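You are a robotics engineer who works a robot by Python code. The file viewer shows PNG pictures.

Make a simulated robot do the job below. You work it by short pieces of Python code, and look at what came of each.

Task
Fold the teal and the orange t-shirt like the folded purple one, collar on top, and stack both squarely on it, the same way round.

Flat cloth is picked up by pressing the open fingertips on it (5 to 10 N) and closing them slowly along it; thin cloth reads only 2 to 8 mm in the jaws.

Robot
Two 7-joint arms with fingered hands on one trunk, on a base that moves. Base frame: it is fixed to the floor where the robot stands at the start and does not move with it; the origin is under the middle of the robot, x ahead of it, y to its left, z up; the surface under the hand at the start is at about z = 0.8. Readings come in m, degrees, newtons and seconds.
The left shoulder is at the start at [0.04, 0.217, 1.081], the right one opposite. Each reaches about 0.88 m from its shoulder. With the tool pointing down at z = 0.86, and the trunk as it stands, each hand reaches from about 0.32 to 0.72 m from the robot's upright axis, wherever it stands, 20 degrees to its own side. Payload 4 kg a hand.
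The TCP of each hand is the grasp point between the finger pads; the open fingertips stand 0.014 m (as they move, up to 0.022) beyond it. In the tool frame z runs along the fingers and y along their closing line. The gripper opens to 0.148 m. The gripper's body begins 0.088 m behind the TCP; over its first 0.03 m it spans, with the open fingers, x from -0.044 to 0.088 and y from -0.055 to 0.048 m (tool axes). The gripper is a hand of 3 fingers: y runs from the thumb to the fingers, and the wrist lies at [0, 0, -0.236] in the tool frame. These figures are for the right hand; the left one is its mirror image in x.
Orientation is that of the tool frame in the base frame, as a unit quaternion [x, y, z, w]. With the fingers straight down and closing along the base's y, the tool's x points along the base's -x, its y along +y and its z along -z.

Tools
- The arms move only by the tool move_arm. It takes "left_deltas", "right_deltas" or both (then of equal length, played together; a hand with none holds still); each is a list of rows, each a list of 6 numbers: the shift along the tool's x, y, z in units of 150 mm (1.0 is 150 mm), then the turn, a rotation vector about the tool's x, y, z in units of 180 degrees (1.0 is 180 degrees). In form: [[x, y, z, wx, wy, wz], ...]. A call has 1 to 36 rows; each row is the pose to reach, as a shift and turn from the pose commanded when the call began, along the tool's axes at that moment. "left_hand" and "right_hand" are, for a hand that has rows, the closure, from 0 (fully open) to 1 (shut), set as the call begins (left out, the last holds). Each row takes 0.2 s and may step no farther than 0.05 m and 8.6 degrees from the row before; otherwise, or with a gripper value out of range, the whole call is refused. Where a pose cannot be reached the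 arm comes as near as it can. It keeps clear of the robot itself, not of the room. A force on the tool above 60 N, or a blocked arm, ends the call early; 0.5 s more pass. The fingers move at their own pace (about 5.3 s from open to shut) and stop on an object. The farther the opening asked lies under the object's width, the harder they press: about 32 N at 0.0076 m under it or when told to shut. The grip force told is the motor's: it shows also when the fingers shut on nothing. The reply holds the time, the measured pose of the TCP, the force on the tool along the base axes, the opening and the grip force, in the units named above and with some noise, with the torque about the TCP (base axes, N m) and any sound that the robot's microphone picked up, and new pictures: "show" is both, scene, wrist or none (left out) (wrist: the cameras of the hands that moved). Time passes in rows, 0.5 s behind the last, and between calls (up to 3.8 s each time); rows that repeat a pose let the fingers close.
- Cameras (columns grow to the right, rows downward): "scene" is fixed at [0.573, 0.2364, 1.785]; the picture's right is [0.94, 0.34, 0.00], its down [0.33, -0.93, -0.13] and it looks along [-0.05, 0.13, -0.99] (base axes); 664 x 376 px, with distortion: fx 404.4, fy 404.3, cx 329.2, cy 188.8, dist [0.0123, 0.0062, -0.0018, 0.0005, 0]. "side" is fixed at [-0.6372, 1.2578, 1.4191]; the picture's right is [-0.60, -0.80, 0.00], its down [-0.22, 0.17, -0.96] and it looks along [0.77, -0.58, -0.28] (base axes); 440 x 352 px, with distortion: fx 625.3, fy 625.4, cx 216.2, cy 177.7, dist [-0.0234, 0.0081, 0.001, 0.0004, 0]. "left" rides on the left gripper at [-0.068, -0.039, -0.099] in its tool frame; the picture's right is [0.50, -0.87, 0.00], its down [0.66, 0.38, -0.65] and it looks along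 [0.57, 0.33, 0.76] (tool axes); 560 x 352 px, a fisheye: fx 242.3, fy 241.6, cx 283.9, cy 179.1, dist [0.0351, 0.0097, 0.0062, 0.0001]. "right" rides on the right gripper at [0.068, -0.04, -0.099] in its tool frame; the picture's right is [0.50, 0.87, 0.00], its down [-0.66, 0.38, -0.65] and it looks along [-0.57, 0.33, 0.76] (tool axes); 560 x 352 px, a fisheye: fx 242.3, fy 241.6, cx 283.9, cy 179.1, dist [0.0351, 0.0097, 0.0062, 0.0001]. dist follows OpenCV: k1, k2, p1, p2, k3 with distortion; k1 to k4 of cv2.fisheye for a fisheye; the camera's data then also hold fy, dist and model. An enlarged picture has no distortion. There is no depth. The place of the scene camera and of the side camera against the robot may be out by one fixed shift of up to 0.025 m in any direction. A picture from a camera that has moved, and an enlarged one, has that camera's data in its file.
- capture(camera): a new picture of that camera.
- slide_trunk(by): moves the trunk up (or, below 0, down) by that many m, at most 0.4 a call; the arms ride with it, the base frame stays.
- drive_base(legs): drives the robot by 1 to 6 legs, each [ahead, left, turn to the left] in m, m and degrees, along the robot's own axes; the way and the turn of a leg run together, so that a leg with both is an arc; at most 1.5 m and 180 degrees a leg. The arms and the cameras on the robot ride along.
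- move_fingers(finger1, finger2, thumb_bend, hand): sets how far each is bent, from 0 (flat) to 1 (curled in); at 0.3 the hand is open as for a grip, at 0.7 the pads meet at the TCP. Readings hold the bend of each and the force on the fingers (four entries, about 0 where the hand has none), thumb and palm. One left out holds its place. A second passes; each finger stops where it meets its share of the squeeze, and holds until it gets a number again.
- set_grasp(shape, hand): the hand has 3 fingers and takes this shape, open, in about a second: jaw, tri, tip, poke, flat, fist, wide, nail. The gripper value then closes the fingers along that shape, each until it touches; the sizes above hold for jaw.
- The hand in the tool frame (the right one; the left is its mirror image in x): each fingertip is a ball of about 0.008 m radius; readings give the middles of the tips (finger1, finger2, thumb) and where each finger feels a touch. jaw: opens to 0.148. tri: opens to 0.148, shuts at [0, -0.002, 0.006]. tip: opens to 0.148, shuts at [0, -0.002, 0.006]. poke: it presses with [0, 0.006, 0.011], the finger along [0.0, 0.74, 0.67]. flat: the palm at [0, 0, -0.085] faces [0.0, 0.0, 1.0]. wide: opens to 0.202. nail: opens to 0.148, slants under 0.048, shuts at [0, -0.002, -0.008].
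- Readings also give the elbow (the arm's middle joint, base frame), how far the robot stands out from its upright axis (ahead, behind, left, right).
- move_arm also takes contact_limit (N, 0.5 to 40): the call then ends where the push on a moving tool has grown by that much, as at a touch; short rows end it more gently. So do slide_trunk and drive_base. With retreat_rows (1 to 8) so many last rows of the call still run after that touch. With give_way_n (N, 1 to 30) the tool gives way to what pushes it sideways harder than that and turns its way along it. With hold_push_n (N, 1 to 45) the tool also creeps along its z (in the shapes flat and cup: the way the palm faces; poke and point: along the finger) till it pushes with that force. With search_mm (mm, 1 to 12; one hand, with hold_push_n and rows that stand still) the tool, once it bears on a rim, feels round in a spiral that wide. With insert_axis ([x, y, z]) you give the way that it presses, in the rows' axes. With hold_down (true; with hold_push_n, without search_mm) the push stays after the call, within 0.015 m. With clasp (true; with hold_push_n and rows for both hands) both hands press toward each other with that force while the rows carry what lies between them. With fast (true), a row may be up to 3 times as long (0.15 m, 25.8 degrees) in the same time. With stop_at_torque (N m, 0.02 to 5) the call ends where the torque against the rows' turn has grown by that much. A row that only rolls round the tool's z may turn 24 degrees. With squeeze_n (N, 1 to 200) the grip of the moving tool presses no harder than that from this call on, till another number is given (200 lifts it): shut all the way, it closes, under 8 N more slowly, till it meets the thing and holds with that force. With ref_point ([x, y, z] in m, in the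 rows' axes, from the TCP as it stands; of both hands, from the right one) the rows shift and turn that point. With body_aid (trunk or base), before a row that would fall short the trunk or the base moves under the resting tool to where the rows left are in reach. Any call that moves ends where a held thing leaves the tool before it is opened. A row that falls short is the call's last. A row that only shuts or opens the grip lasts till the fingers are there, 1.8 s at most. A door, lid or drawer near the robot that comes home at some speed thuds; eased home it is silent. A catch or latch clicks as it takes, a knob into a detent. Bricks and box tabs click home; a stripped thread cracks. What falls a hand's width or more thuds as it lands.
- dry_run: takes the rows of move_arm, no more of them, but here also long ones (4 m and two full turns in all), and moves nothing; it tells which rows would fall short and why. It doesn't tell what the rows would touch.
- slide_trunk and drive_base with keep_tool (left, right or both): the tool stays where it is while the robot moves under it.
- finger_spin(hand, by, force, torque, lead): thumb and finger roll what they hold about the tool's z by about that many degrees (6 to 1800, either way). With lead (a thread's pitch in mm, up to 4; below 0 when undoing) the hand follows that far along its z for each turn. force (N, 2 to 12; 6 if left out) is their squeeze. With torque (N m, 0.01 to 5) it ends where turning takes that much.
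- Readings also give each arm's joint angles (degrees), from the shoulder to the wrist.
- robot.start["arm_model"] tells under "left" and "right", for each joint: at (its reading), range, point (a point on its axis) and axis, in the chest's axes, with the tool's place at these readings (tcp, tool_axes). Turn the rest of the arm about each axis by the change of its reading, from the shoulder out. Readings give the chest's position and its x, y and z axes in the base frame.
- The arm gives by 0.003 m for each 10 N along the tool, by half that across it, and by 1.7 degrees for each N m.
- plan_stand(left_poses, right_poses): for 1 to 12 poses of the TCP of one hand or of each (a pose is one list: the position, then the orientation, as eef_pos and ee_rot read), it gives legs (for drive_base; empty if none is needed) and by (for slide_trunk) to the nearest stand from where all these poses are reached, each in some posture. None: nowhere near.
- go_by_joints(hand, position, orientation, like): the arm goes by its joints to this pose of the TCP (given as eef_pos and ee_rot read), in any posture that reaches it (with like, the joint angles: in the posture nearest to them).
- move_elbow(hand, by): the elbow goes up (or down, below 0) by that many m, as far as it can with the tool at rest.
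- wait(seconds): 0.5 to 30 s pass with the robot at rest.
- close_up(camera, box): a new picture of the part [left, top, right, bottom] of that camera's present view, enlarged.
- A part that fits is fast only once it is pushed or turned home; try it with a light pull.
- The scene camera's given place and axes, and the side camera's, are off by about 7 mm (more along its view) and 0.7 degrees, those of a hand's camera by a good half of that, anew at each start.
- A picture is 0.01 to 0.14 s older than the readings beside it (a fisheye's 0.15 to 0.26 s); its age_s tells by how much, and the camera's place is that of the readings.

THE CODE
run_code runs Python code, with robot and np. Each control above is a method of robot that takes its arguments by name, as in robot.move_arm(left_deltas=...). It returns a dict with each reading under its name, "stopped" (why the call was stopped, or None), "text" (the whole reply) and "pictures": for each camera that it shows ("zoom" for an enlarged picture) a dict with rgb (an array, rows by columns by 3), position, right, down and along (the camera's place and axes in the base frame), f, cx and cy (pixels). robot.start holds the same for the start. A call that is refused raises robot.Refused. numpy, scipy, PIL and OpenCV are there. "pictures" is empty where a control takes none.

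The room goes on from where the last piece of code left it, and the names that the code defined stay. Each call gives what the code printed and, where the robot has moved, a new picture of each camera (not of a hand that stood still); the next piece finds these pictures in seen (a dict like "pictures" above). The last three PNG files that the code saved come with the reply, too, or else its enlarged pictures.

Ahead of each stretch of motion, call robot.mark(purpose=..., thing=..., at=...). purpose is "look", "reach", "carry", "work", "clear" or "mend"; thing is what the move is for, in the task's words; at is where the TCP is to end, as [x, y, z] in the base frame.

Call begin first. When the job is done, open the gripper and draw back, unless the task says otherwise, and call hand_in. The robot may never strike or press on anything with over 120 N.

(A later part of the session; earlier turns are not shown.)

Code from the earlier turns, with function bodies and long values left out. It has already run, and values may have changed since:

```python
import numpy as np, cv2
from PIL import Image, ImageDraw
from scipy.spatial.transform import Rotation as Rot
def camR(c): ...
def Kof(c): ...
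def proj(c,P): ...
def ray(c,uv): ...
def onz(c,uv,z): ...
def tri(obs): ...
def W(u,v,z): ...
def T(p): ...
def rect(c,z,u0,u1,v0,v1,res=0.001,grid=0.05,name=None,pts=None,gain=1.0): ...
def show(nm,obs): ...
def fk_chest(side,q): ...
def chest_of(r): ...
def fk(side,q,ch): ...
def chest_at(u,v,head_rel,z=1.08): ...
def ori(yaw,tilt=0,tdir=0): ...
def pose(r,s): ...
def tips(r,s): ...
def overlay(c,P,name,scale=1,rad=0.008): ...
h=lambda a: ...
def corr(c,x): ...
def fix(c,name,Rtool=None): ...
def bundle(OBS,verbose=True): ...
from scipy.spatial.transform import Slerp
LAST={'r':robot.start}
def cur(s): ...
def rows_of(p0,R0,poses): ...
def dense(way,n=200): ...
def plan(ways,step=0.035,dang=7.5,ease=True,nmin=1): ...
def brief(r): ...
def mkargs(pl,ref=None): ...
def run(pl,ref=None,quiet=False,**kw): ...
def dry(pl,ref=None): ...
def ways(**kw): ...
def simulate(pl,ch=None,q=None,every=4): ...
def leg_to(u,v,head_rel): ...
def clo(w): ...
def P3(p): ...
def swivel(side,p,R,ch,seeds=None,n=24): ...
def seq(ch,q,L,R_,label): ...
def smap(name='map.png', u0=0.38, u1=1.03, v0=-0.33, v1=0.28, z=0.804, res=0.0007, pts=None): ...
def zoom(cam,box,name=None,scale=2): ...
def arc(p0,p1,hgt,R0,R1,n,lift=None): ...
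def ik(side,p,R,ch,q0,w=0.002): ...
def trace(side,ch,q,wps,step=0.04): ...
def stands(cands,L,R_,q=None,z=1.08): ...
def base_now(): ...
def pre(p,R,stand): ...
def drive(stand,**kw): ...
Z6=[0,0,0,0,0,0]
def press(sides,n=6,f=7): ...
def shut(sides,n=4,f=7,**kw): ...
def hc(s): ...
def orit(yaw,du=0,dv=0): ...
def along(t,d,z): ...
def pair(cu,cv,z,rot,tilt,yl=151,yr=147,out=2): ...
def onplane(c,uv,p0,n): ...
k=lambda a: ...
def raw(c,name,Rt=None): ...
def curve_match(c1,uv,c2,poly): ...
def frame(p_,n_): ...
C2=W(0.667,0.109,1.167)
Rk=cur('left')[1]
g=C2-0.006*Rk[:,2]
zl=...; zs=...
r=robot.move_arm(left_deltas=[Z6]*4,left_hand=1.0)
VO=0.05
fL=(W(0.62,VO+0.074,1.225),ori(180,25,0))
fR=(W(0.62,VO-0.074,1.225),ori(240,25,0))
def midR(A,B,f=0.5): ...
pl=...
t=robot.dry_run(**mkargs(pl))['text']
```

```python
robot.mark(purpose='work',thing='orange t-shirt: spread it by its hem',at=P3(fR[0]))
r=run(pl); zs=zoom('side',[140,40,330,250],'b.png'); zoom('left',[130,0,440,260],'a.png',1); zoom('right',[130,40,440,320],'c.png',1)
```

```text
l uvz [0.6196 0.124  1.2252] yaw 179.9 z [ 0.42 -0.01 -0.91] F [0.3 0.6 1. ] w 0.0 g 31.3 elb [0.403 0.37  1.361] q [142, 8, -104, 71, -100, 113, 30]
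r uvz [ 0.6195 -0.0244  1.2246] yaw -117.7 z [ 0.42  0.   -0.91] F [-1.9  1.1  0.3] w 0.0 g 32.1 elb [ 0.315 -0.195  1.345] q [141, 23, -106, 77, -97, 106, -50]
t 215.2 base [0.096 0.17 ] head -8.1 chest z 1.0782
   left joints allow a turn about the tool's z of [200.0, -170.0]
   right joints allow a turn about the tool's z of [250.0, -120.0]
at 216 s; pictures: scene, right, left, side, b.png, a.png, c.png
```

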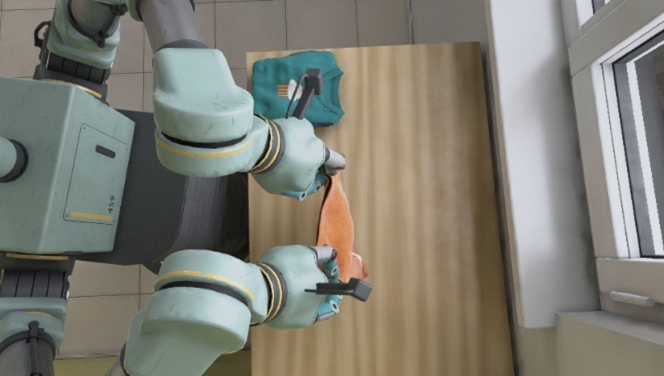

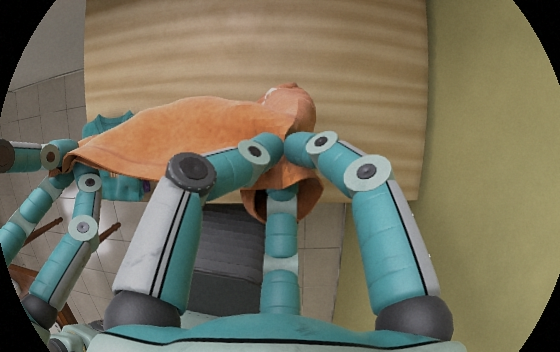

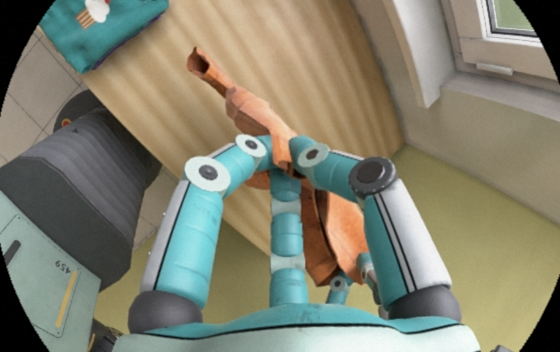

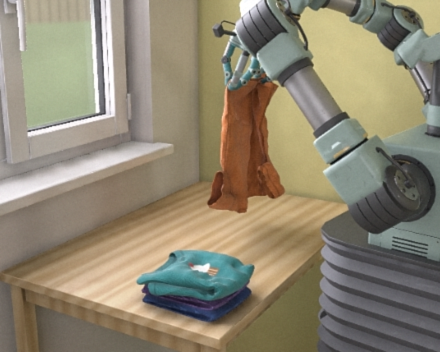

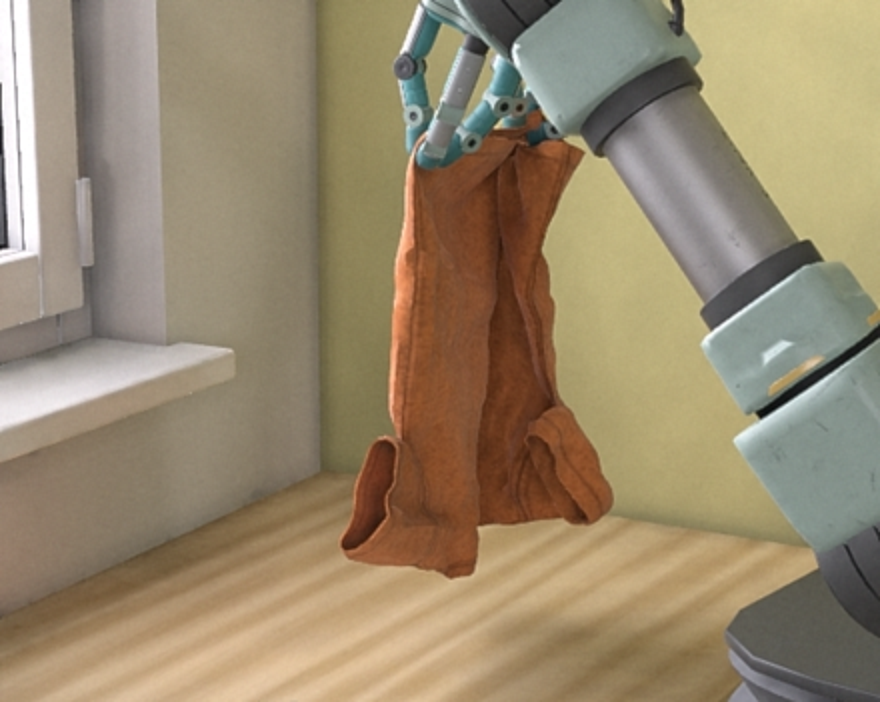

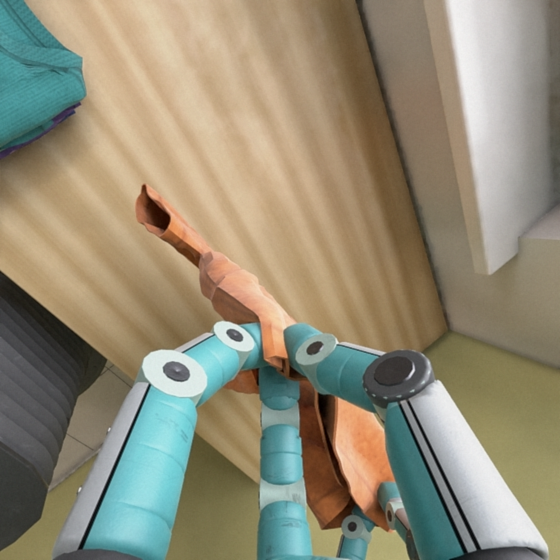

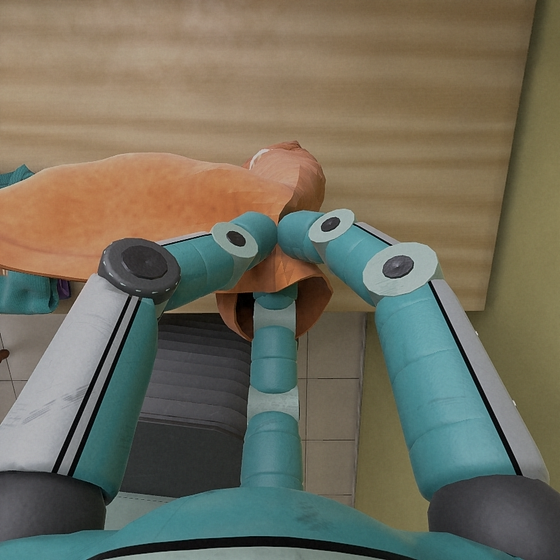

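```python
def two(u,z,tilt,hs=0.077,vc=VO): return {'left':(W(u,vc+hs,z),ori(180,tilt,0)),'right':(W(u,vc-hs,z),ori(240,tilt,0))}
lay=[two(0.50,1.20,14),two(0.475,1.15,10),two(0.53,1.105,12),two(0.67,0.99,18),two(0.775,0.875,22),two(0.805,0.835,22)]
pl=plan({s:[cur(s)]+[w[s] for w in lay] for s in ('left','right')},step=0.028,dang=5); simulate(pl); t=robot.dry_run(**mkargs(pl))['text']; print(t)
if t.startswith('every'):
    robot.mark(purpose='work',thing='orange t-shirt: lay it out flat, front down',at=P3(lay[-1]['right'][0]))
    r=run(pl); smap(u0=0.40,u1=0.92,v0=-0.25,v1=0.32,res=0.0006); zs=zoom('side',[130,170,320,280],'b.png')
```

```text
left rows 24 worst 0.0000 q [96, 5, -112, 54, -113, 76, 38] elbow end [0.532 0.329 1.107] elbow v [0.329 0.405] zmin 1.107
right rows 24 worst 0.0000 q [95, 10, -110, 51, -106, 71, -45] elbow end [ 0.465 -0.139  1.1  ] elbow v [-0.257 -0.139] zmin 1.100
every row is in reach
left fingertips at the last pose, as now bent (base frame): [[0.694, 0.427, 0.827], [0.699, 0.413, 0.827], [0.706, 0.424, 0.831]]
right fingertips at the last pose, as now bent (base frame): [[0.765, 0.271, 0.828], [0.749, 0.273, 0.824], [0.759, 0.285, 0.83]]
l uvz [0.8066 0.1293 0.8355] yaw -180.0 z [ 0.37  0.01 -0.93] F [-0.1  0.7  1.3] w 0.0 g 31.7 elb [0.531 0.334 1.112] q [97, 5, -112, 55, -114, 77, 40]
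r uvz [ 0.8048 -0.0263  0.8353] yaw -117.9 z [ 0.37 -0.   -0.93] F [-2.   1.5  0.3] w 0.0 g 31.5 elb [ 0.462 -0.143  1.105] q [96, 11, -110, 53, -106, 71, -44]
t 223.8 base [0.096 0.17 ] head -8.1 chest z 1.0784
   left joints allow a turn about the tool's z of [210.0, -140.0]
   right joints allow a turn about the tool's z of [230.0, -120.0]
at 225 s; pictures: scene, right, left, side, map.png, b.png
```

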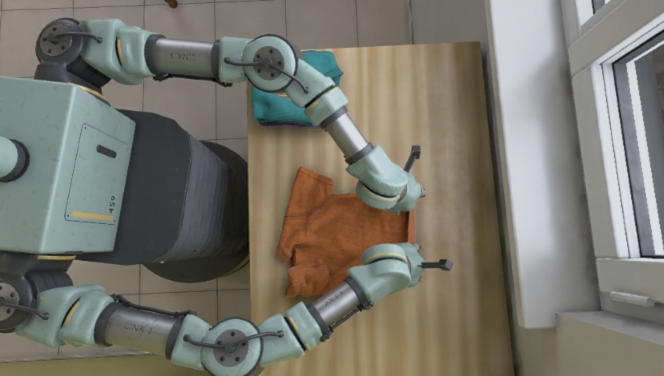

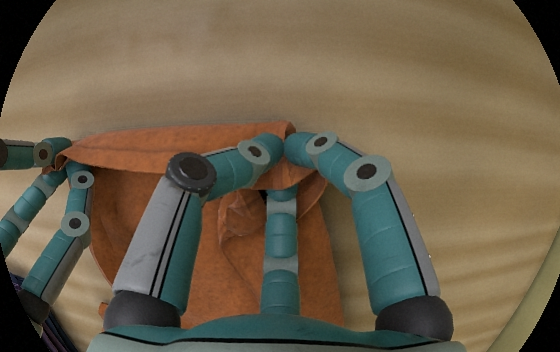

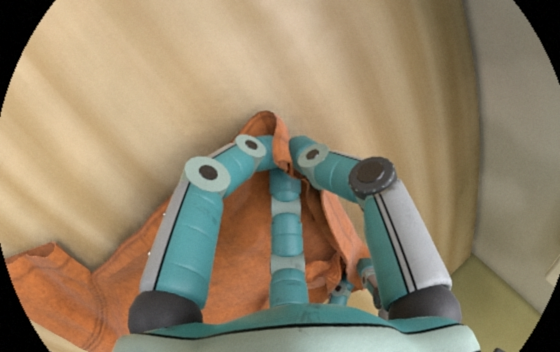

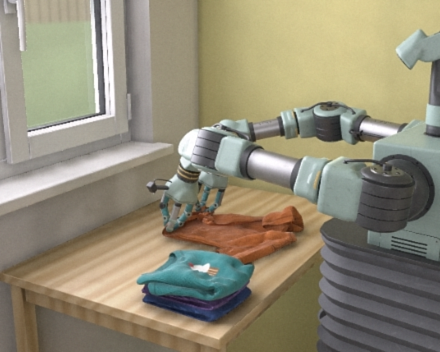

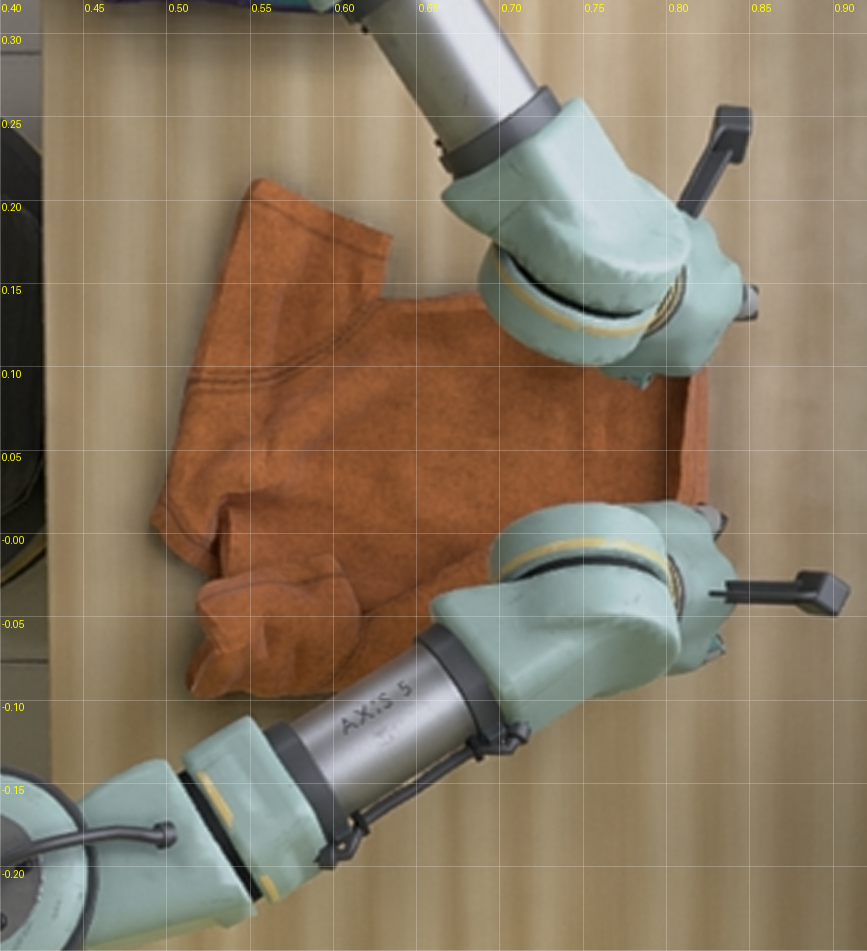

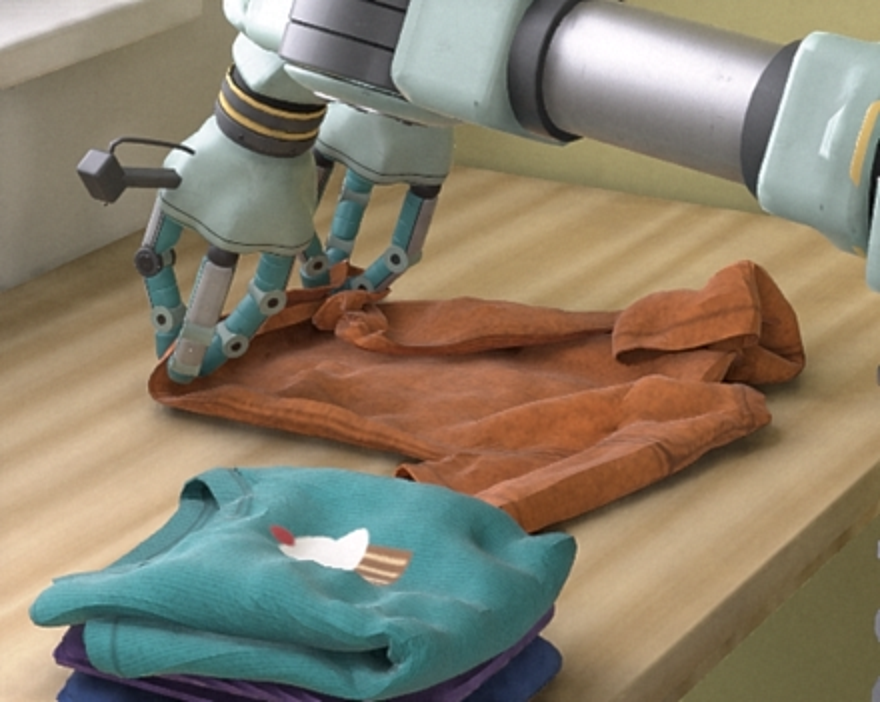

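```python
import inspect
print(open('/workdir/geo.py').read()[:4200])
brief(LAST['r'])
zz,raw=smap('map.png',0.40,0.95,-0.30,0.30,res=0.0006)
zoom('side',[0,0,440,352],'side.png')
Image.fromarray(robot.capture(camera='scene')['pictures']['scene']['rgb']).resize((1328,752),Image.BICUBIC).save('scene.png')
```

```text
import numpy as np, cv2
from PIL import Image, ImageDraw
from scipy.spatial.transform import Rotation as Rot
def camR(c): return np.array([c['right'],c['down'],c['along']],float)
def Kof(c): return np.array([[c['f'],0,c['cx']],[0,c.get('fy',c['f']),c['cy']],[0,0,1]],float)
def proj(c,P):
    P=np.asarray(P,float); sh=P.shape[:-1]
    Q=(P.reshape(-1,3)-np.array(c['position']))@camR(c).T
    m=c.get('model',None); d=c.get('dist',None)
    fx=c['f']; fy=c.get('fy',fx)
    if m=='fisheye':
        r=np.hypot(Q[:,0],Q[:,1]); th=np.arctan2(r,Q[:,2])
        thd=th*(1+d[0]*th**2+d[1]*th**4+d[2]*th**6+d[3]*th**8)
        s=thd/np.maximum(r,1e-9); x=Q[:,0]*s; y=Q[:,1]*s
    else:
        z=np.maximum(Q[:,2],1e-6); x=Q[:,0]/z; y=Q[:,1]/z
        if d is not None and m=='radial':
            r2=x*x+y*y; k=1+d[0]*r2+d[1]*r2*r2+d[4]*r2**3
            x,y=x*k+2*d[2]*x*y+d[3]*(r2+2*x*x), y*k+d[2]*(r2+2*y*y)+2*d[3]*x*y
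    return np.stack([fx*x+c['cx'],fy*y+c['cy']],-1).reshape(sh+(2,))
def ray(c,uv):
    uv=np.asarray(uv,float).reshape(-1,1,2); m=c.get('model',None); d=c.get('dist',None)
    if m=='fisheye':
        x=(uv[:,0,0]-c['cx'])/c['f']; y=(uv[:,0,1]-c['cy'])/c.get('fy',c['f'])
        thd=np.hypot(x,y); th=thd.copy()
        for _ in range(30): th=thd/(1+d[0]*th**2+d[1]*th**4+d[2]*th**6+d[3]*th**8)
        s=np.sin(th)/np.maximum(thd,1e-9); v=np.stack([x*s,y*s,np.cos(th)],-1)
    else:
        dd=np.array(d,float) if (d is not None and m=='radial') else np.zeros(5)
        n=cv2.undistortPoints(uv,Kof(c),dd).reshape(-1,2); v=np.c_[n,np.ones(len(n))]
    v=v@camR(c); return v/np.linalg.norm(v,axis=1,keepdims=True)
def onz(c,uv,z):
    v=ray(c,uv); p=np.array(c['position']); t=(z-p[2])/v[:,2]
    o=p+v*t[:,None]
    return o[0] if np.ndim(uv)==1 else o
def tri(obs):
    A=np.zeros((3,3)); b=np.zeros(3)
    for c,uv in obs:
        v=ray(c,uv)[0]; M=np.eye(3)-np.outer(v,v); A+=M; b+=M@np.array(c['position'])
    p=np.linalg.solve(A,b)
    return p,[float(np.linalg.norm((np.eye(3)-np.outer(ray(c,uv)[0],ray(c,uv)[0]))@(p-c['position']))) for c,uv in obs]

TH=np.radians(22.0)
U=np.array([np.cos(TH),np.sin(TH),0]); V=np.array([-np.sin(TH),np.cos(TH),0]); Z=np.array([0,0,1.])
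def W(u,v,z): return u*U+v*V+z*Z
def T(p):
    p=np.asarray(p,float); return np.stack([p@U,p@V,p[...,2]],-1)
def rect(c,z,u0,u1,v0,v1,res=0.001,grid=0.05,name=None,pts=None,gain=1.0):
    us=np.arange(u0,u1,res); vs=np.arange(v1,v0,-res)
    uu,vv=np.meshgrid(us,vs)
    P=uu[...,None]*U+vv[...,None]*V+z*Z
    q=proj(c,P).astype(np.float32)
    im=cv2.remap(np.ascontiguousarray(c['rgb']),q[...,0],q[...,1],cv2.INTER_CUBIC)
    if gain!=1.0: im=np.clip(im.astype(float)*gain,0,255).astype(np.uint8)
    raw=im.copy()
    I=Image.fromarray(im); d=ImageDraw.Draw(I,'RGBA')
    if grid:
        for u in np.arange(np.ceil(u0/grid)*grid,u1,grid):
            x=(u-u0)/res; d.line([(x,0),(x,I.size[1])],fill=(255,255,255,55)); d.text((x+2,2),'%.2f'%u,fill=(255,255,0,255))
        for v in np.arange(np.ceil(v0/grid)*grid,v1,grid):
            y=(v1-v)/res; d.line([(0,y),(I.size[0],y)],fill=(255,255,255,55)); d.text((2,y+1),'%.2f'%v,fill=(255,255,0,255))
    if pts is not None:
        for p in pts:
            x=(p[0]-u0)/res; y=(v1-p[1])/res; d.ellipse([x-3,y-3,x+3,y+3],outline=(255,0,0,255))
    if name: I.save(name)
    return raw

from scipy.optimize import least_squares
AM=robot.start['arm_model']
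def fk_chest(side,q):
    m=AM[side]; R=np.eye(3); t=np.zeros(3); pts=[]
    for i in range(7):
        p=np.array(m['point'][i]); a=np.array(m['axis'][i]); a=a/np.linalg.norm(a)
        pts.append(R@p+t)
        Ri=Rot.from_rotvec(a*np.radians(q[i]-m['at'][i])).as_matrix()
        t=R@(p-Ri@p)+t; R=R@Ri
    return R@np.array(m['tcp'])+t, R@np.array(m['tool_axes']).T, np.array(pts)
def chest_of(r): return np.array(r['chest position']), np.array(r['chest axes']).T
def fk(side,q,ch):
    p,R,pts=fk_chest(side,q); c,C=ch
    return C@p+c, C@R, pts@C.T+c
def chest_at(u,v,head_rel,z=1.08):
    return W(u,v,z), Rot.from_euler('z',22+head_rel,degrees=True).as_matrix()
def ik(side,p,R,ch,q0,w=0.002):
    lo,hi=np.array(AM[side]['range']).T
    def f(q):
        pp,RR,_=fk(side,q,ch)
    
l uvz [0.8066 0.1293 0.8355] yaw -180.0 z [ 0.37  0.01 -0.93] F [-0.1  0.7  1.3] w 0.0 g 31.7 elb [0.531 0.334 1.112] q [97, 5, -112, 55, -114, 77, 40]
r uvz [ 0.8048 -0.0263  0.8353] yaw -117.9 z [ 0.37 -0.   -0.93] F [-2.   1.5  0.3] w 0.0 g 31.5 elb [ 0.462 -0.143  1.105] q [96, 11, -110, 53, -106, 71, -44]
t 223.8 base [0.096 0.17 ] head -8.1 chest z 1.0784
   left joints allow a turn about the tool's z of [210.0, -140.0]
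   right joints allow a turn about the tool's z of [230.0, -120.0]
at 225 s; pictures: map.png, side.png, scene.png
```

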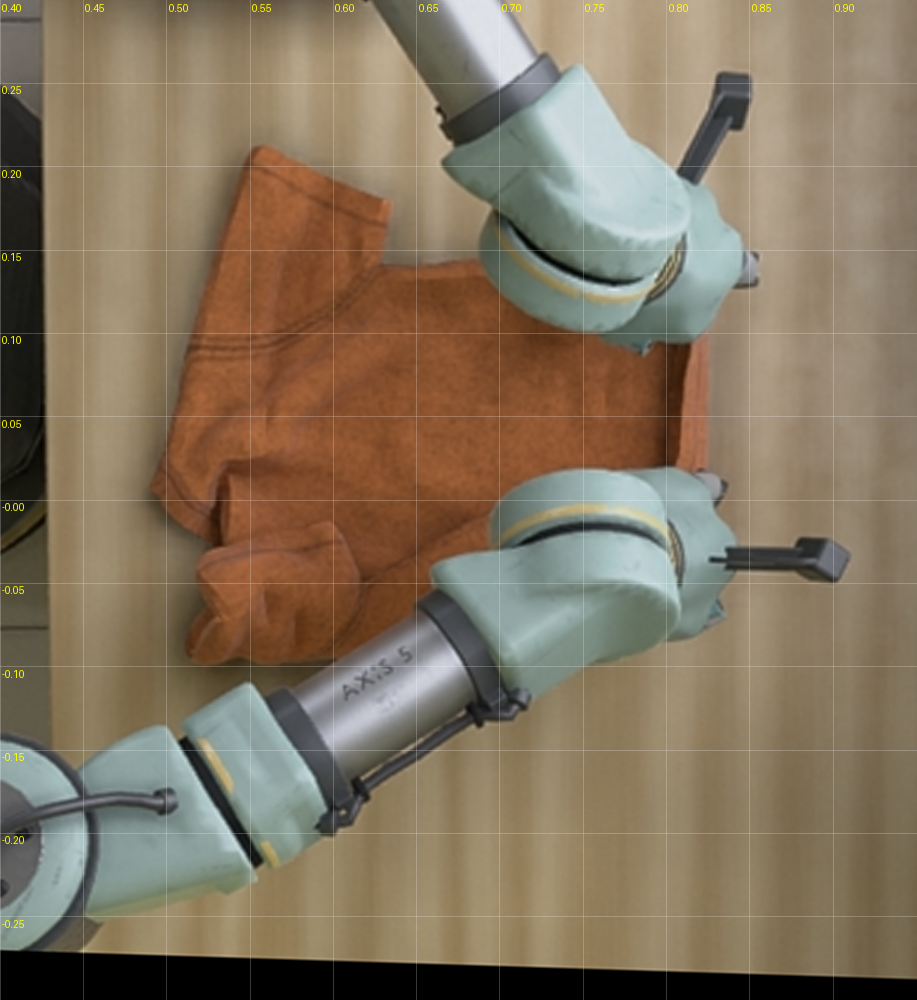

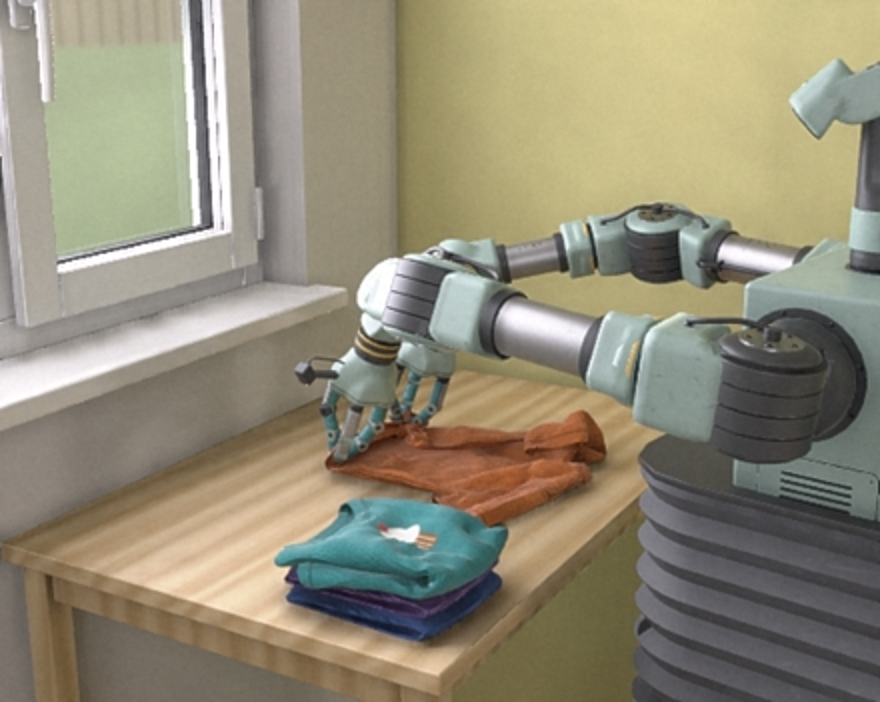

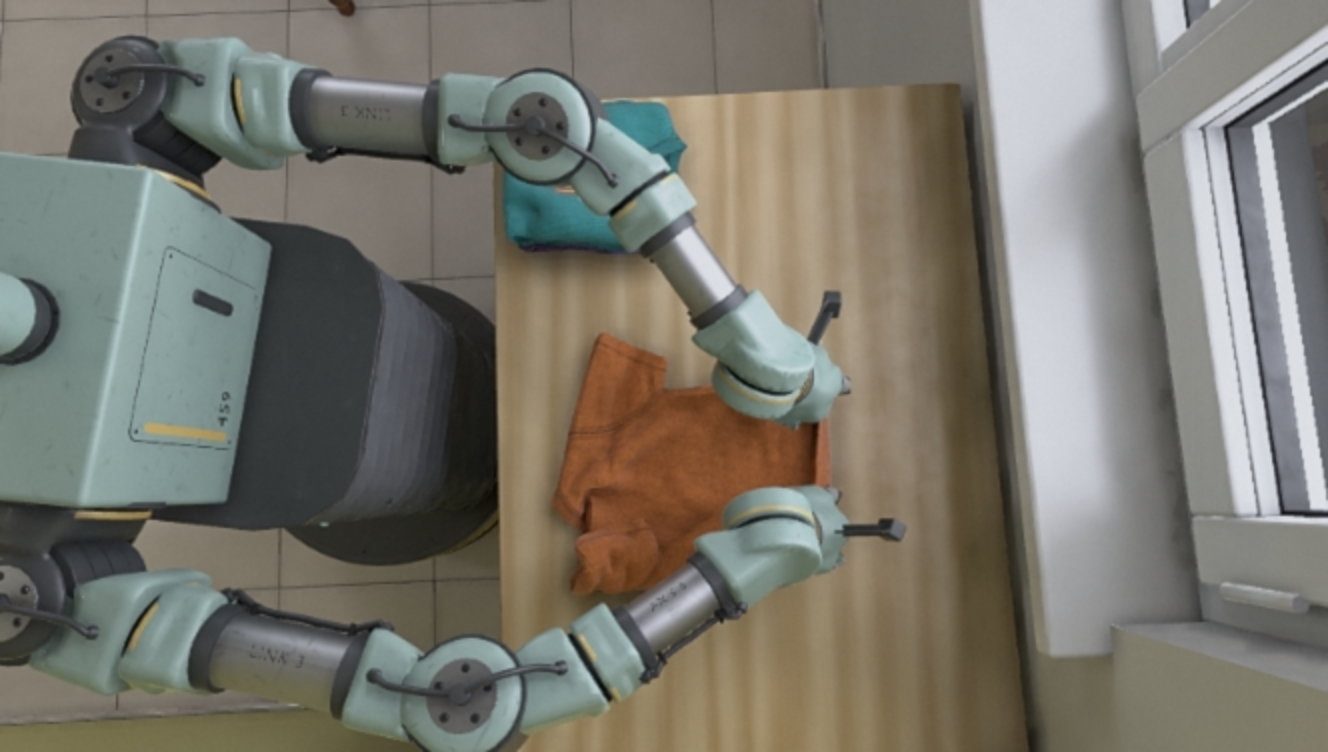

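```python
zoom('side',[150,180,320,290],'side.png')
for s in ('left','right'):
    c=robot.capture(camera=s)['pictures'][s]
    Image.fromarray(c['rgb']).resize((1120,704),Image.BICUBIC).save(s+'.png')
    seen[s]=c
```

```text
at 225 s; pictures: side.png, left.png, right.png
```

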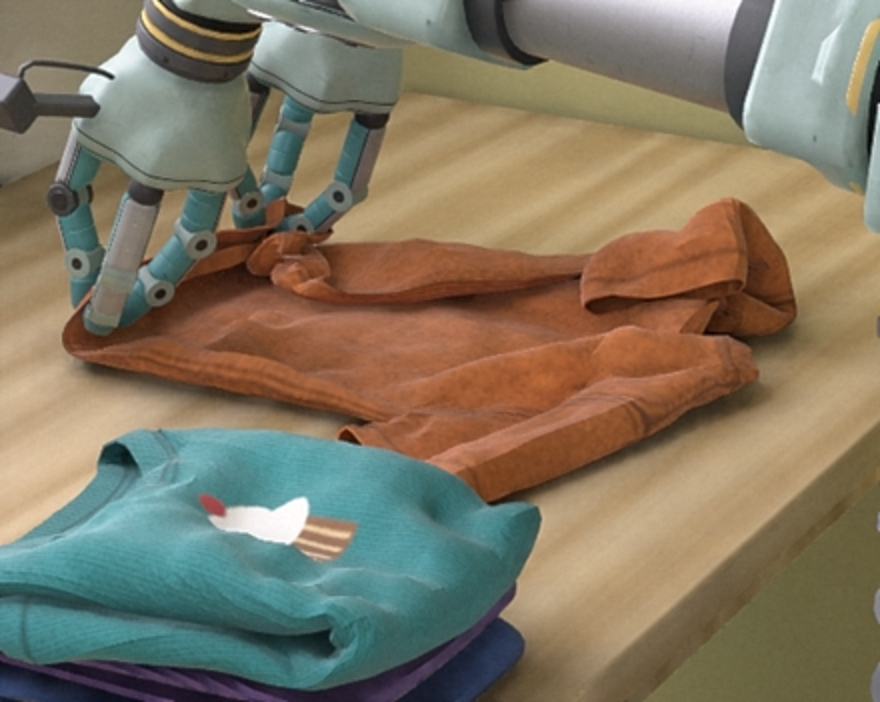

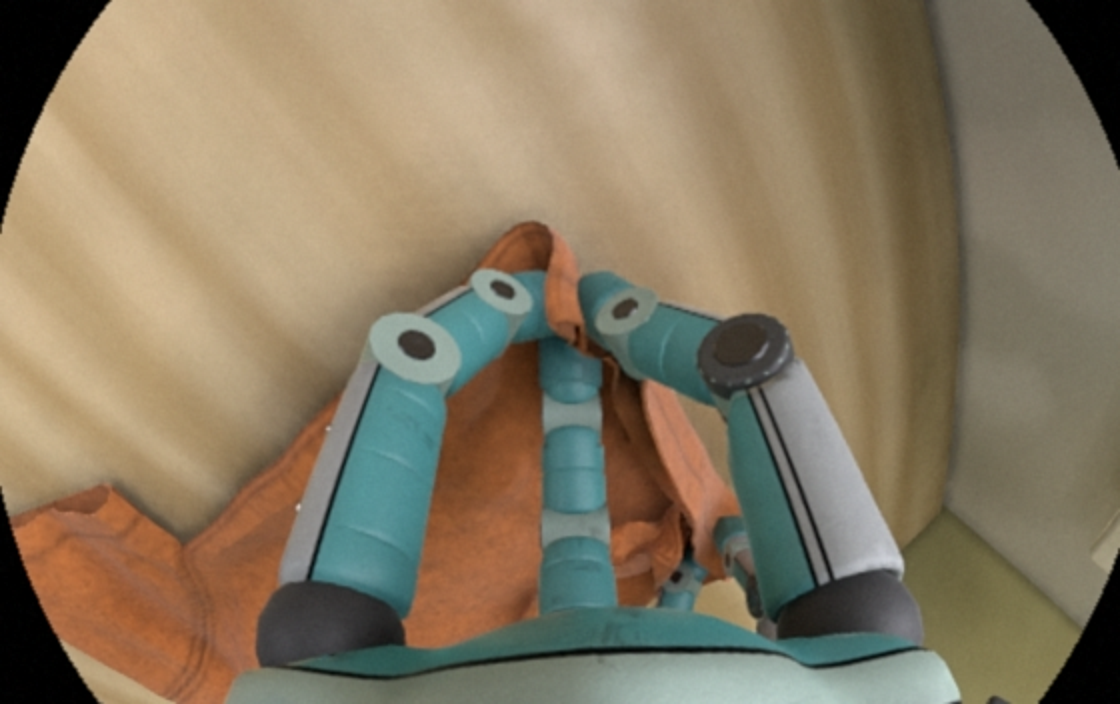

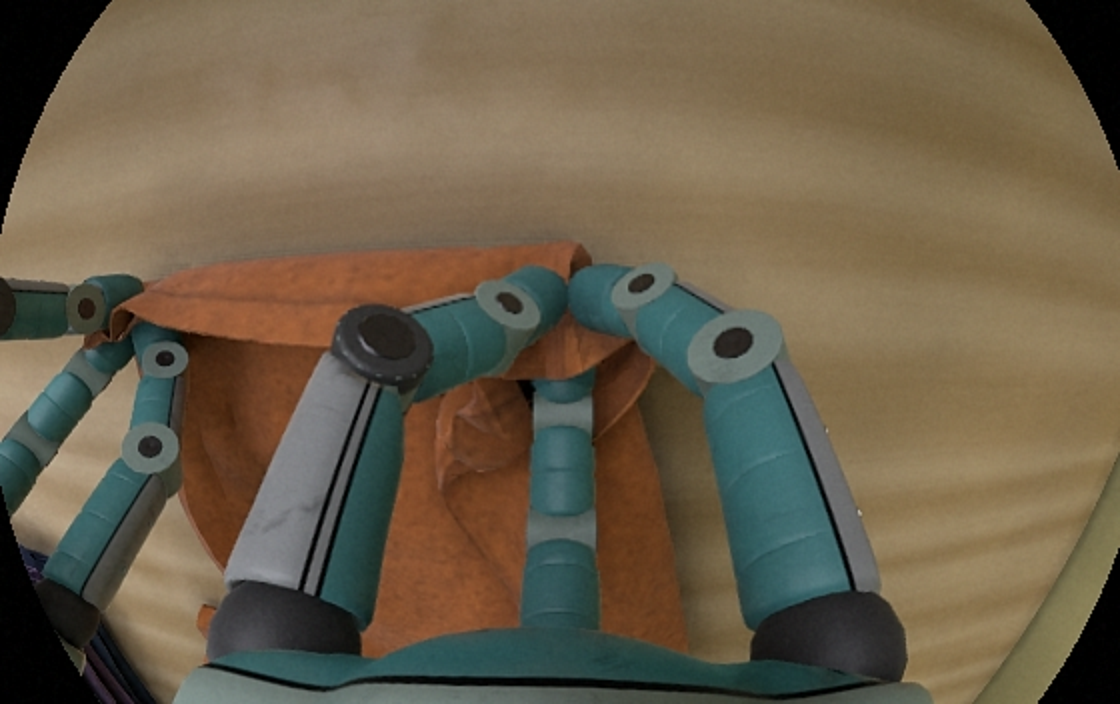

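```python
cs=zoom('side',[245,200,315,256],'side.png')
c0=fix(robot.start['pictures']['scene'],'scene')
q=proj(c0,np.array([W(0.48,0.06,0.82),W(0.68,-0.13,0.82)])); print(q)
cz=zoom('scene',[262,236,372,308],'sc.png')
print(cs['rgb'].shape,cz['rgb'].shape)
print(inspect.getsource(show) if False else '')
```

```text
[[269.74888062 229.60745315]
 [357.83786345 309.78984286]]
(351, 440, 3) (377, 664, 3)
at 225 s; pictures: side.png, sc.png
```

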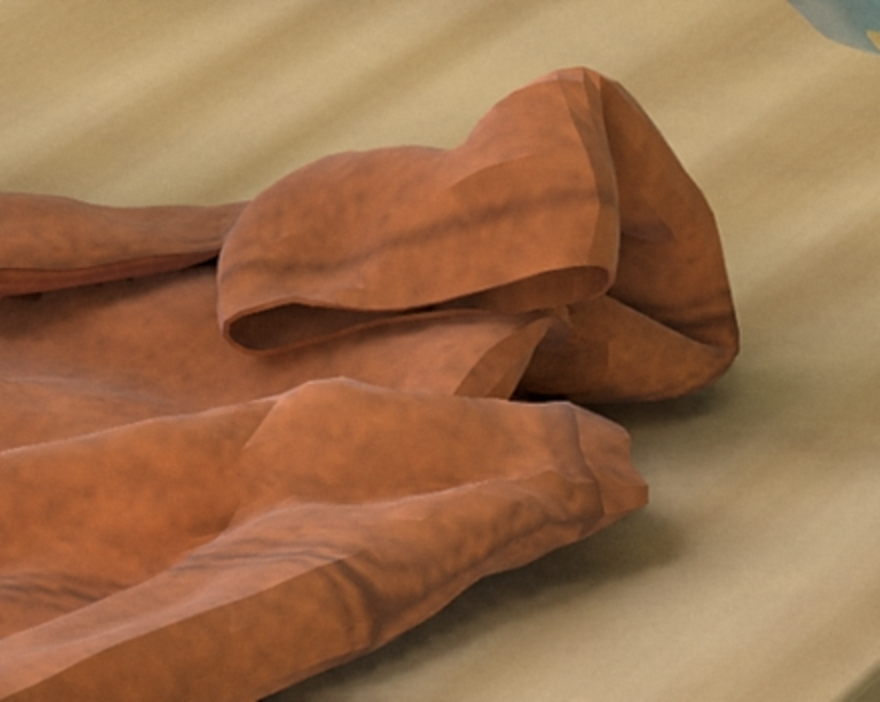

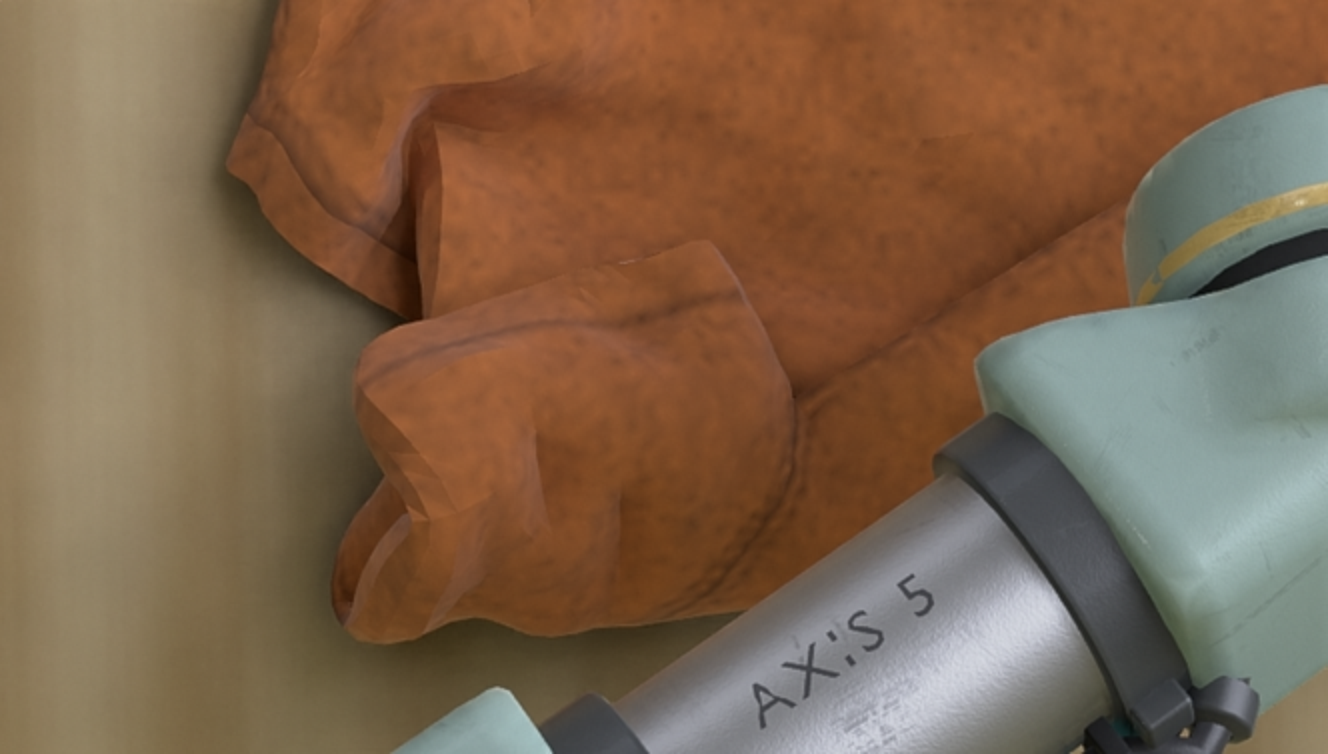

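```python
show('cuffB',[(cs,h((224,328))),(cz,h((707,241)))])
show('cuffA',[(cs,h((608,272))),(cz,h((385,332)))])
show('collarL',[(cs,h((647,495))),(cz,h((226,167)))])
show('peak',[(cs,h((585,70))),(cz,h((415,517)))])
show('shoulder',[(cs,h((737,345))),(cz,h((338,610)))])
show('armpit',[(cs,h((217,262))),(cz,h((797,398)))])
show('pleat',[(cs,h((548,320))),(cz,h((432,318)))])
```

```text
cuffB [ 0.6   -0.012  0.822] [0.561 0.214 0.822] [0.0008 0.0008]
cuffA [ 0.525 -0.031  0.843] [0.498 0.168 0.843] [0.0048 0.0048]
collarL [0.491 0.008 0.812] [0.453 0.191 0.812] [0.0006 0.0006]
peak [ 0.539 -0.064  0.876] [0.524 0.142 0.876] [0.0017 0.0017]
shoulder [ 0.514 -0.091  0.809] [0.511 0.108 0.809] [0.0003 0.0003]
armpit [ 0.619 -0.047  0.823] [0.591 0.189 0.823] [0.0011 0.0011]
pleat [ 0.535 -0.028  0.831] [0.507 0.174 0.831] [0.0032 0.0032]
at 225 s; pictures: none, as the robot has not moved
```

```python
pl=plan(ways(right=[(W(0.822,-0.029,0.836),ori(240,22,0)),(W(0.848,-0.04,0.846),ori(240,20,0)),(W(0.84,-0.075,0.88),ori(235,10,0)),(W(0.815,-0.105,0.90),ori(225,0,0))]),step=0.018)
pl['right']=[cur('right')]*2+pl['right']
simulate(pl); dry(pl)
robot.mark(purpose='clear',thing='orange t-shirt',at=P3(pl['right'][-1][0]))
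r=run(pl,right_hand=clo(0.04))
zz,raw=smap('map.png',0.45,0.95,-0.22,0.26,res=0.0005)
cs=zoom('side',[150,180,320,290],'side.png')
```

```text
right rows 11 worst 0.0262 q [93, 2, -74, 13, -140, 106, -76] elbow end [ 0.475 -0.084  1.107] elbow v [-0.139 -0.049] zmin 1.070
right hand would fall short: row 5, 6, 7, 8, 9, 10, 11 (row 5: the arm is stretched; short by 0.007 m and 0.0 degrees; no clear posture reaches the last pose from here; it does with the base 0.2 m ahead and 0.0 to the left; it does with the tool turned by [11.0, -28.0, 0.0] degrees about the base axes; with body_aid the robot looks for a place from which the rows are in reach)
right fingertips at the last pose, as now bent (base frame): [[0.799, 0.199, 0.891], [0.784, 0.205, 0.892], [0.797, 0.214, 0.892]]
l uvz [0.807  0.1295 0.8353] yaw -179.8 z [ 0.38  0.01 -0.93] F [-0.1  0.7  1.5] w 0.0 g 32.2 elb [0.531 0.334 1.112] q [97, 5, -112, 55, -114, 77, 40]
r uvz [ 0.8443 -0.0361  0.8403] yaw -118.6 z [ 0.36  0.01 -0.93] F [-1.9  0.3 -0.6] w 0.04 g 0.0 elb [ 0.475 -0.037  1.07 ] q [90, -6, -106, 9, -98, 78, -75]
t 227.3 base [0.096 0.17 ] head -8.1 chest z 1.0794
   right hand out of reach, approached as far as the arm can row 5 (row 5: the arm is stretched; short by 0.007 m and 0.0 degrees)
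   right joints allow a turn about the tool's z of [250.0, -100.0]
at 227 s; pictures: scene, right, side, map.png, side.png
```

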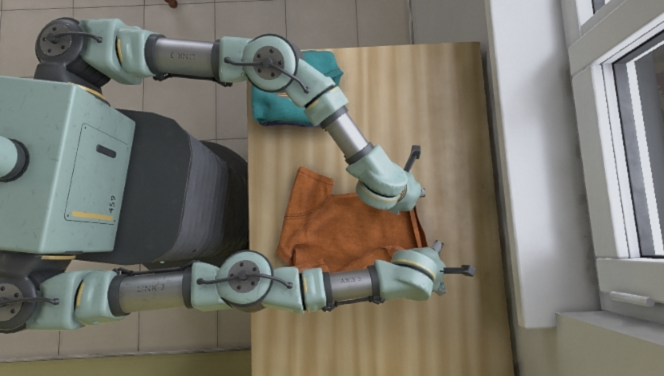

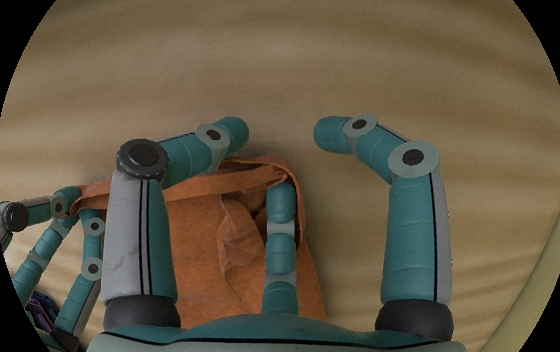

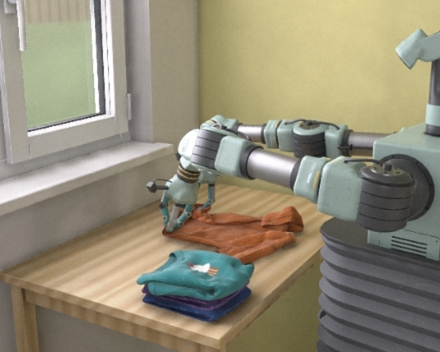

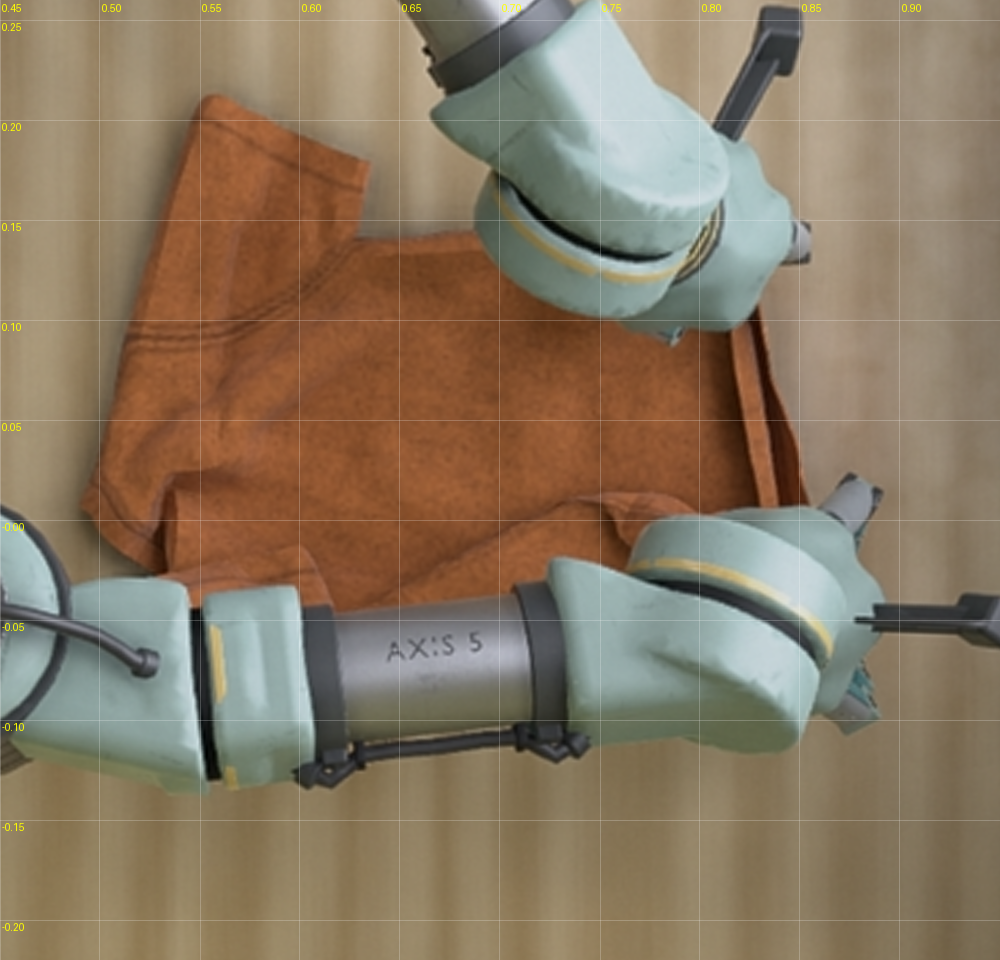

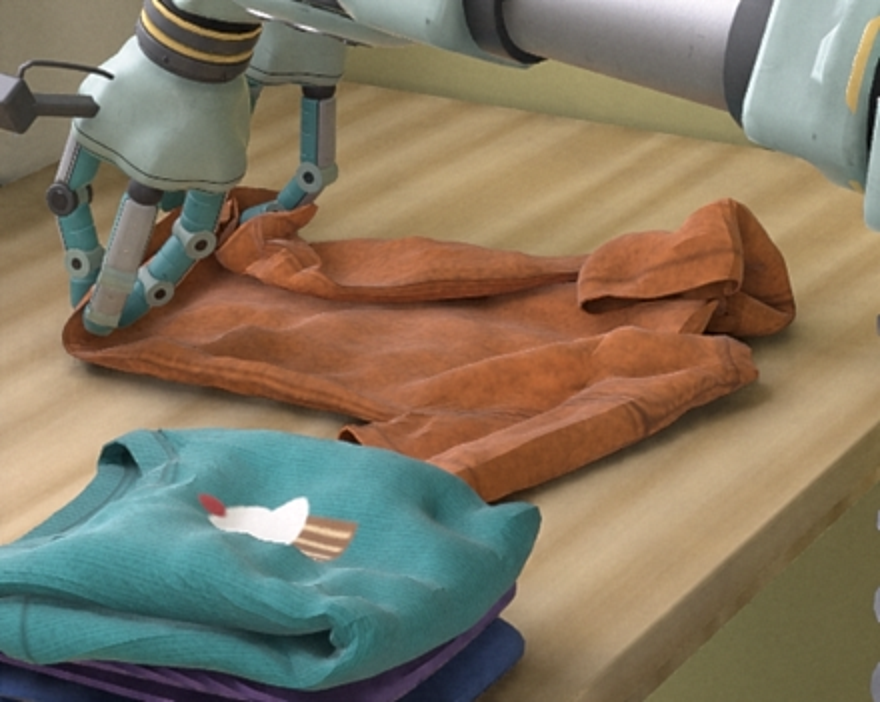

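```python
cr=zoom('right',[180,120,380,300],'right.png')
def ok(pl,ref=None):
    t=robot.dry_run(**mkargs(pl,ref))['text']
    good='short' not in t
    if not good: print(t)
    return good
pl=plan(ways(right=[(W(0.838,-0.038,0.865),ori(240,23,0)),(W(0.815,-0.06,0.895),ori(238,22,0)),(W(0.79,-0.09,0.905),ori(235,18,0))]),step=0.02)
simulate(pl); dry(pl)
```

```text
right rows 7 worst 0.0000 q [102, 16, -110, 50, -102, 81, -53] elbow end [ 0.451 -0.174  1.143] elbow v [-0.174 -0.062] zmin 1.079
every row is in reach
right fingertips at the last pose, as now bent (base frame): [[0.785, 0.191, 0.904], [0.738, 0.203, 0.891], [0.77, 0.238, 0.905]]
at 227 s; pictures: scene, side, right.png
```

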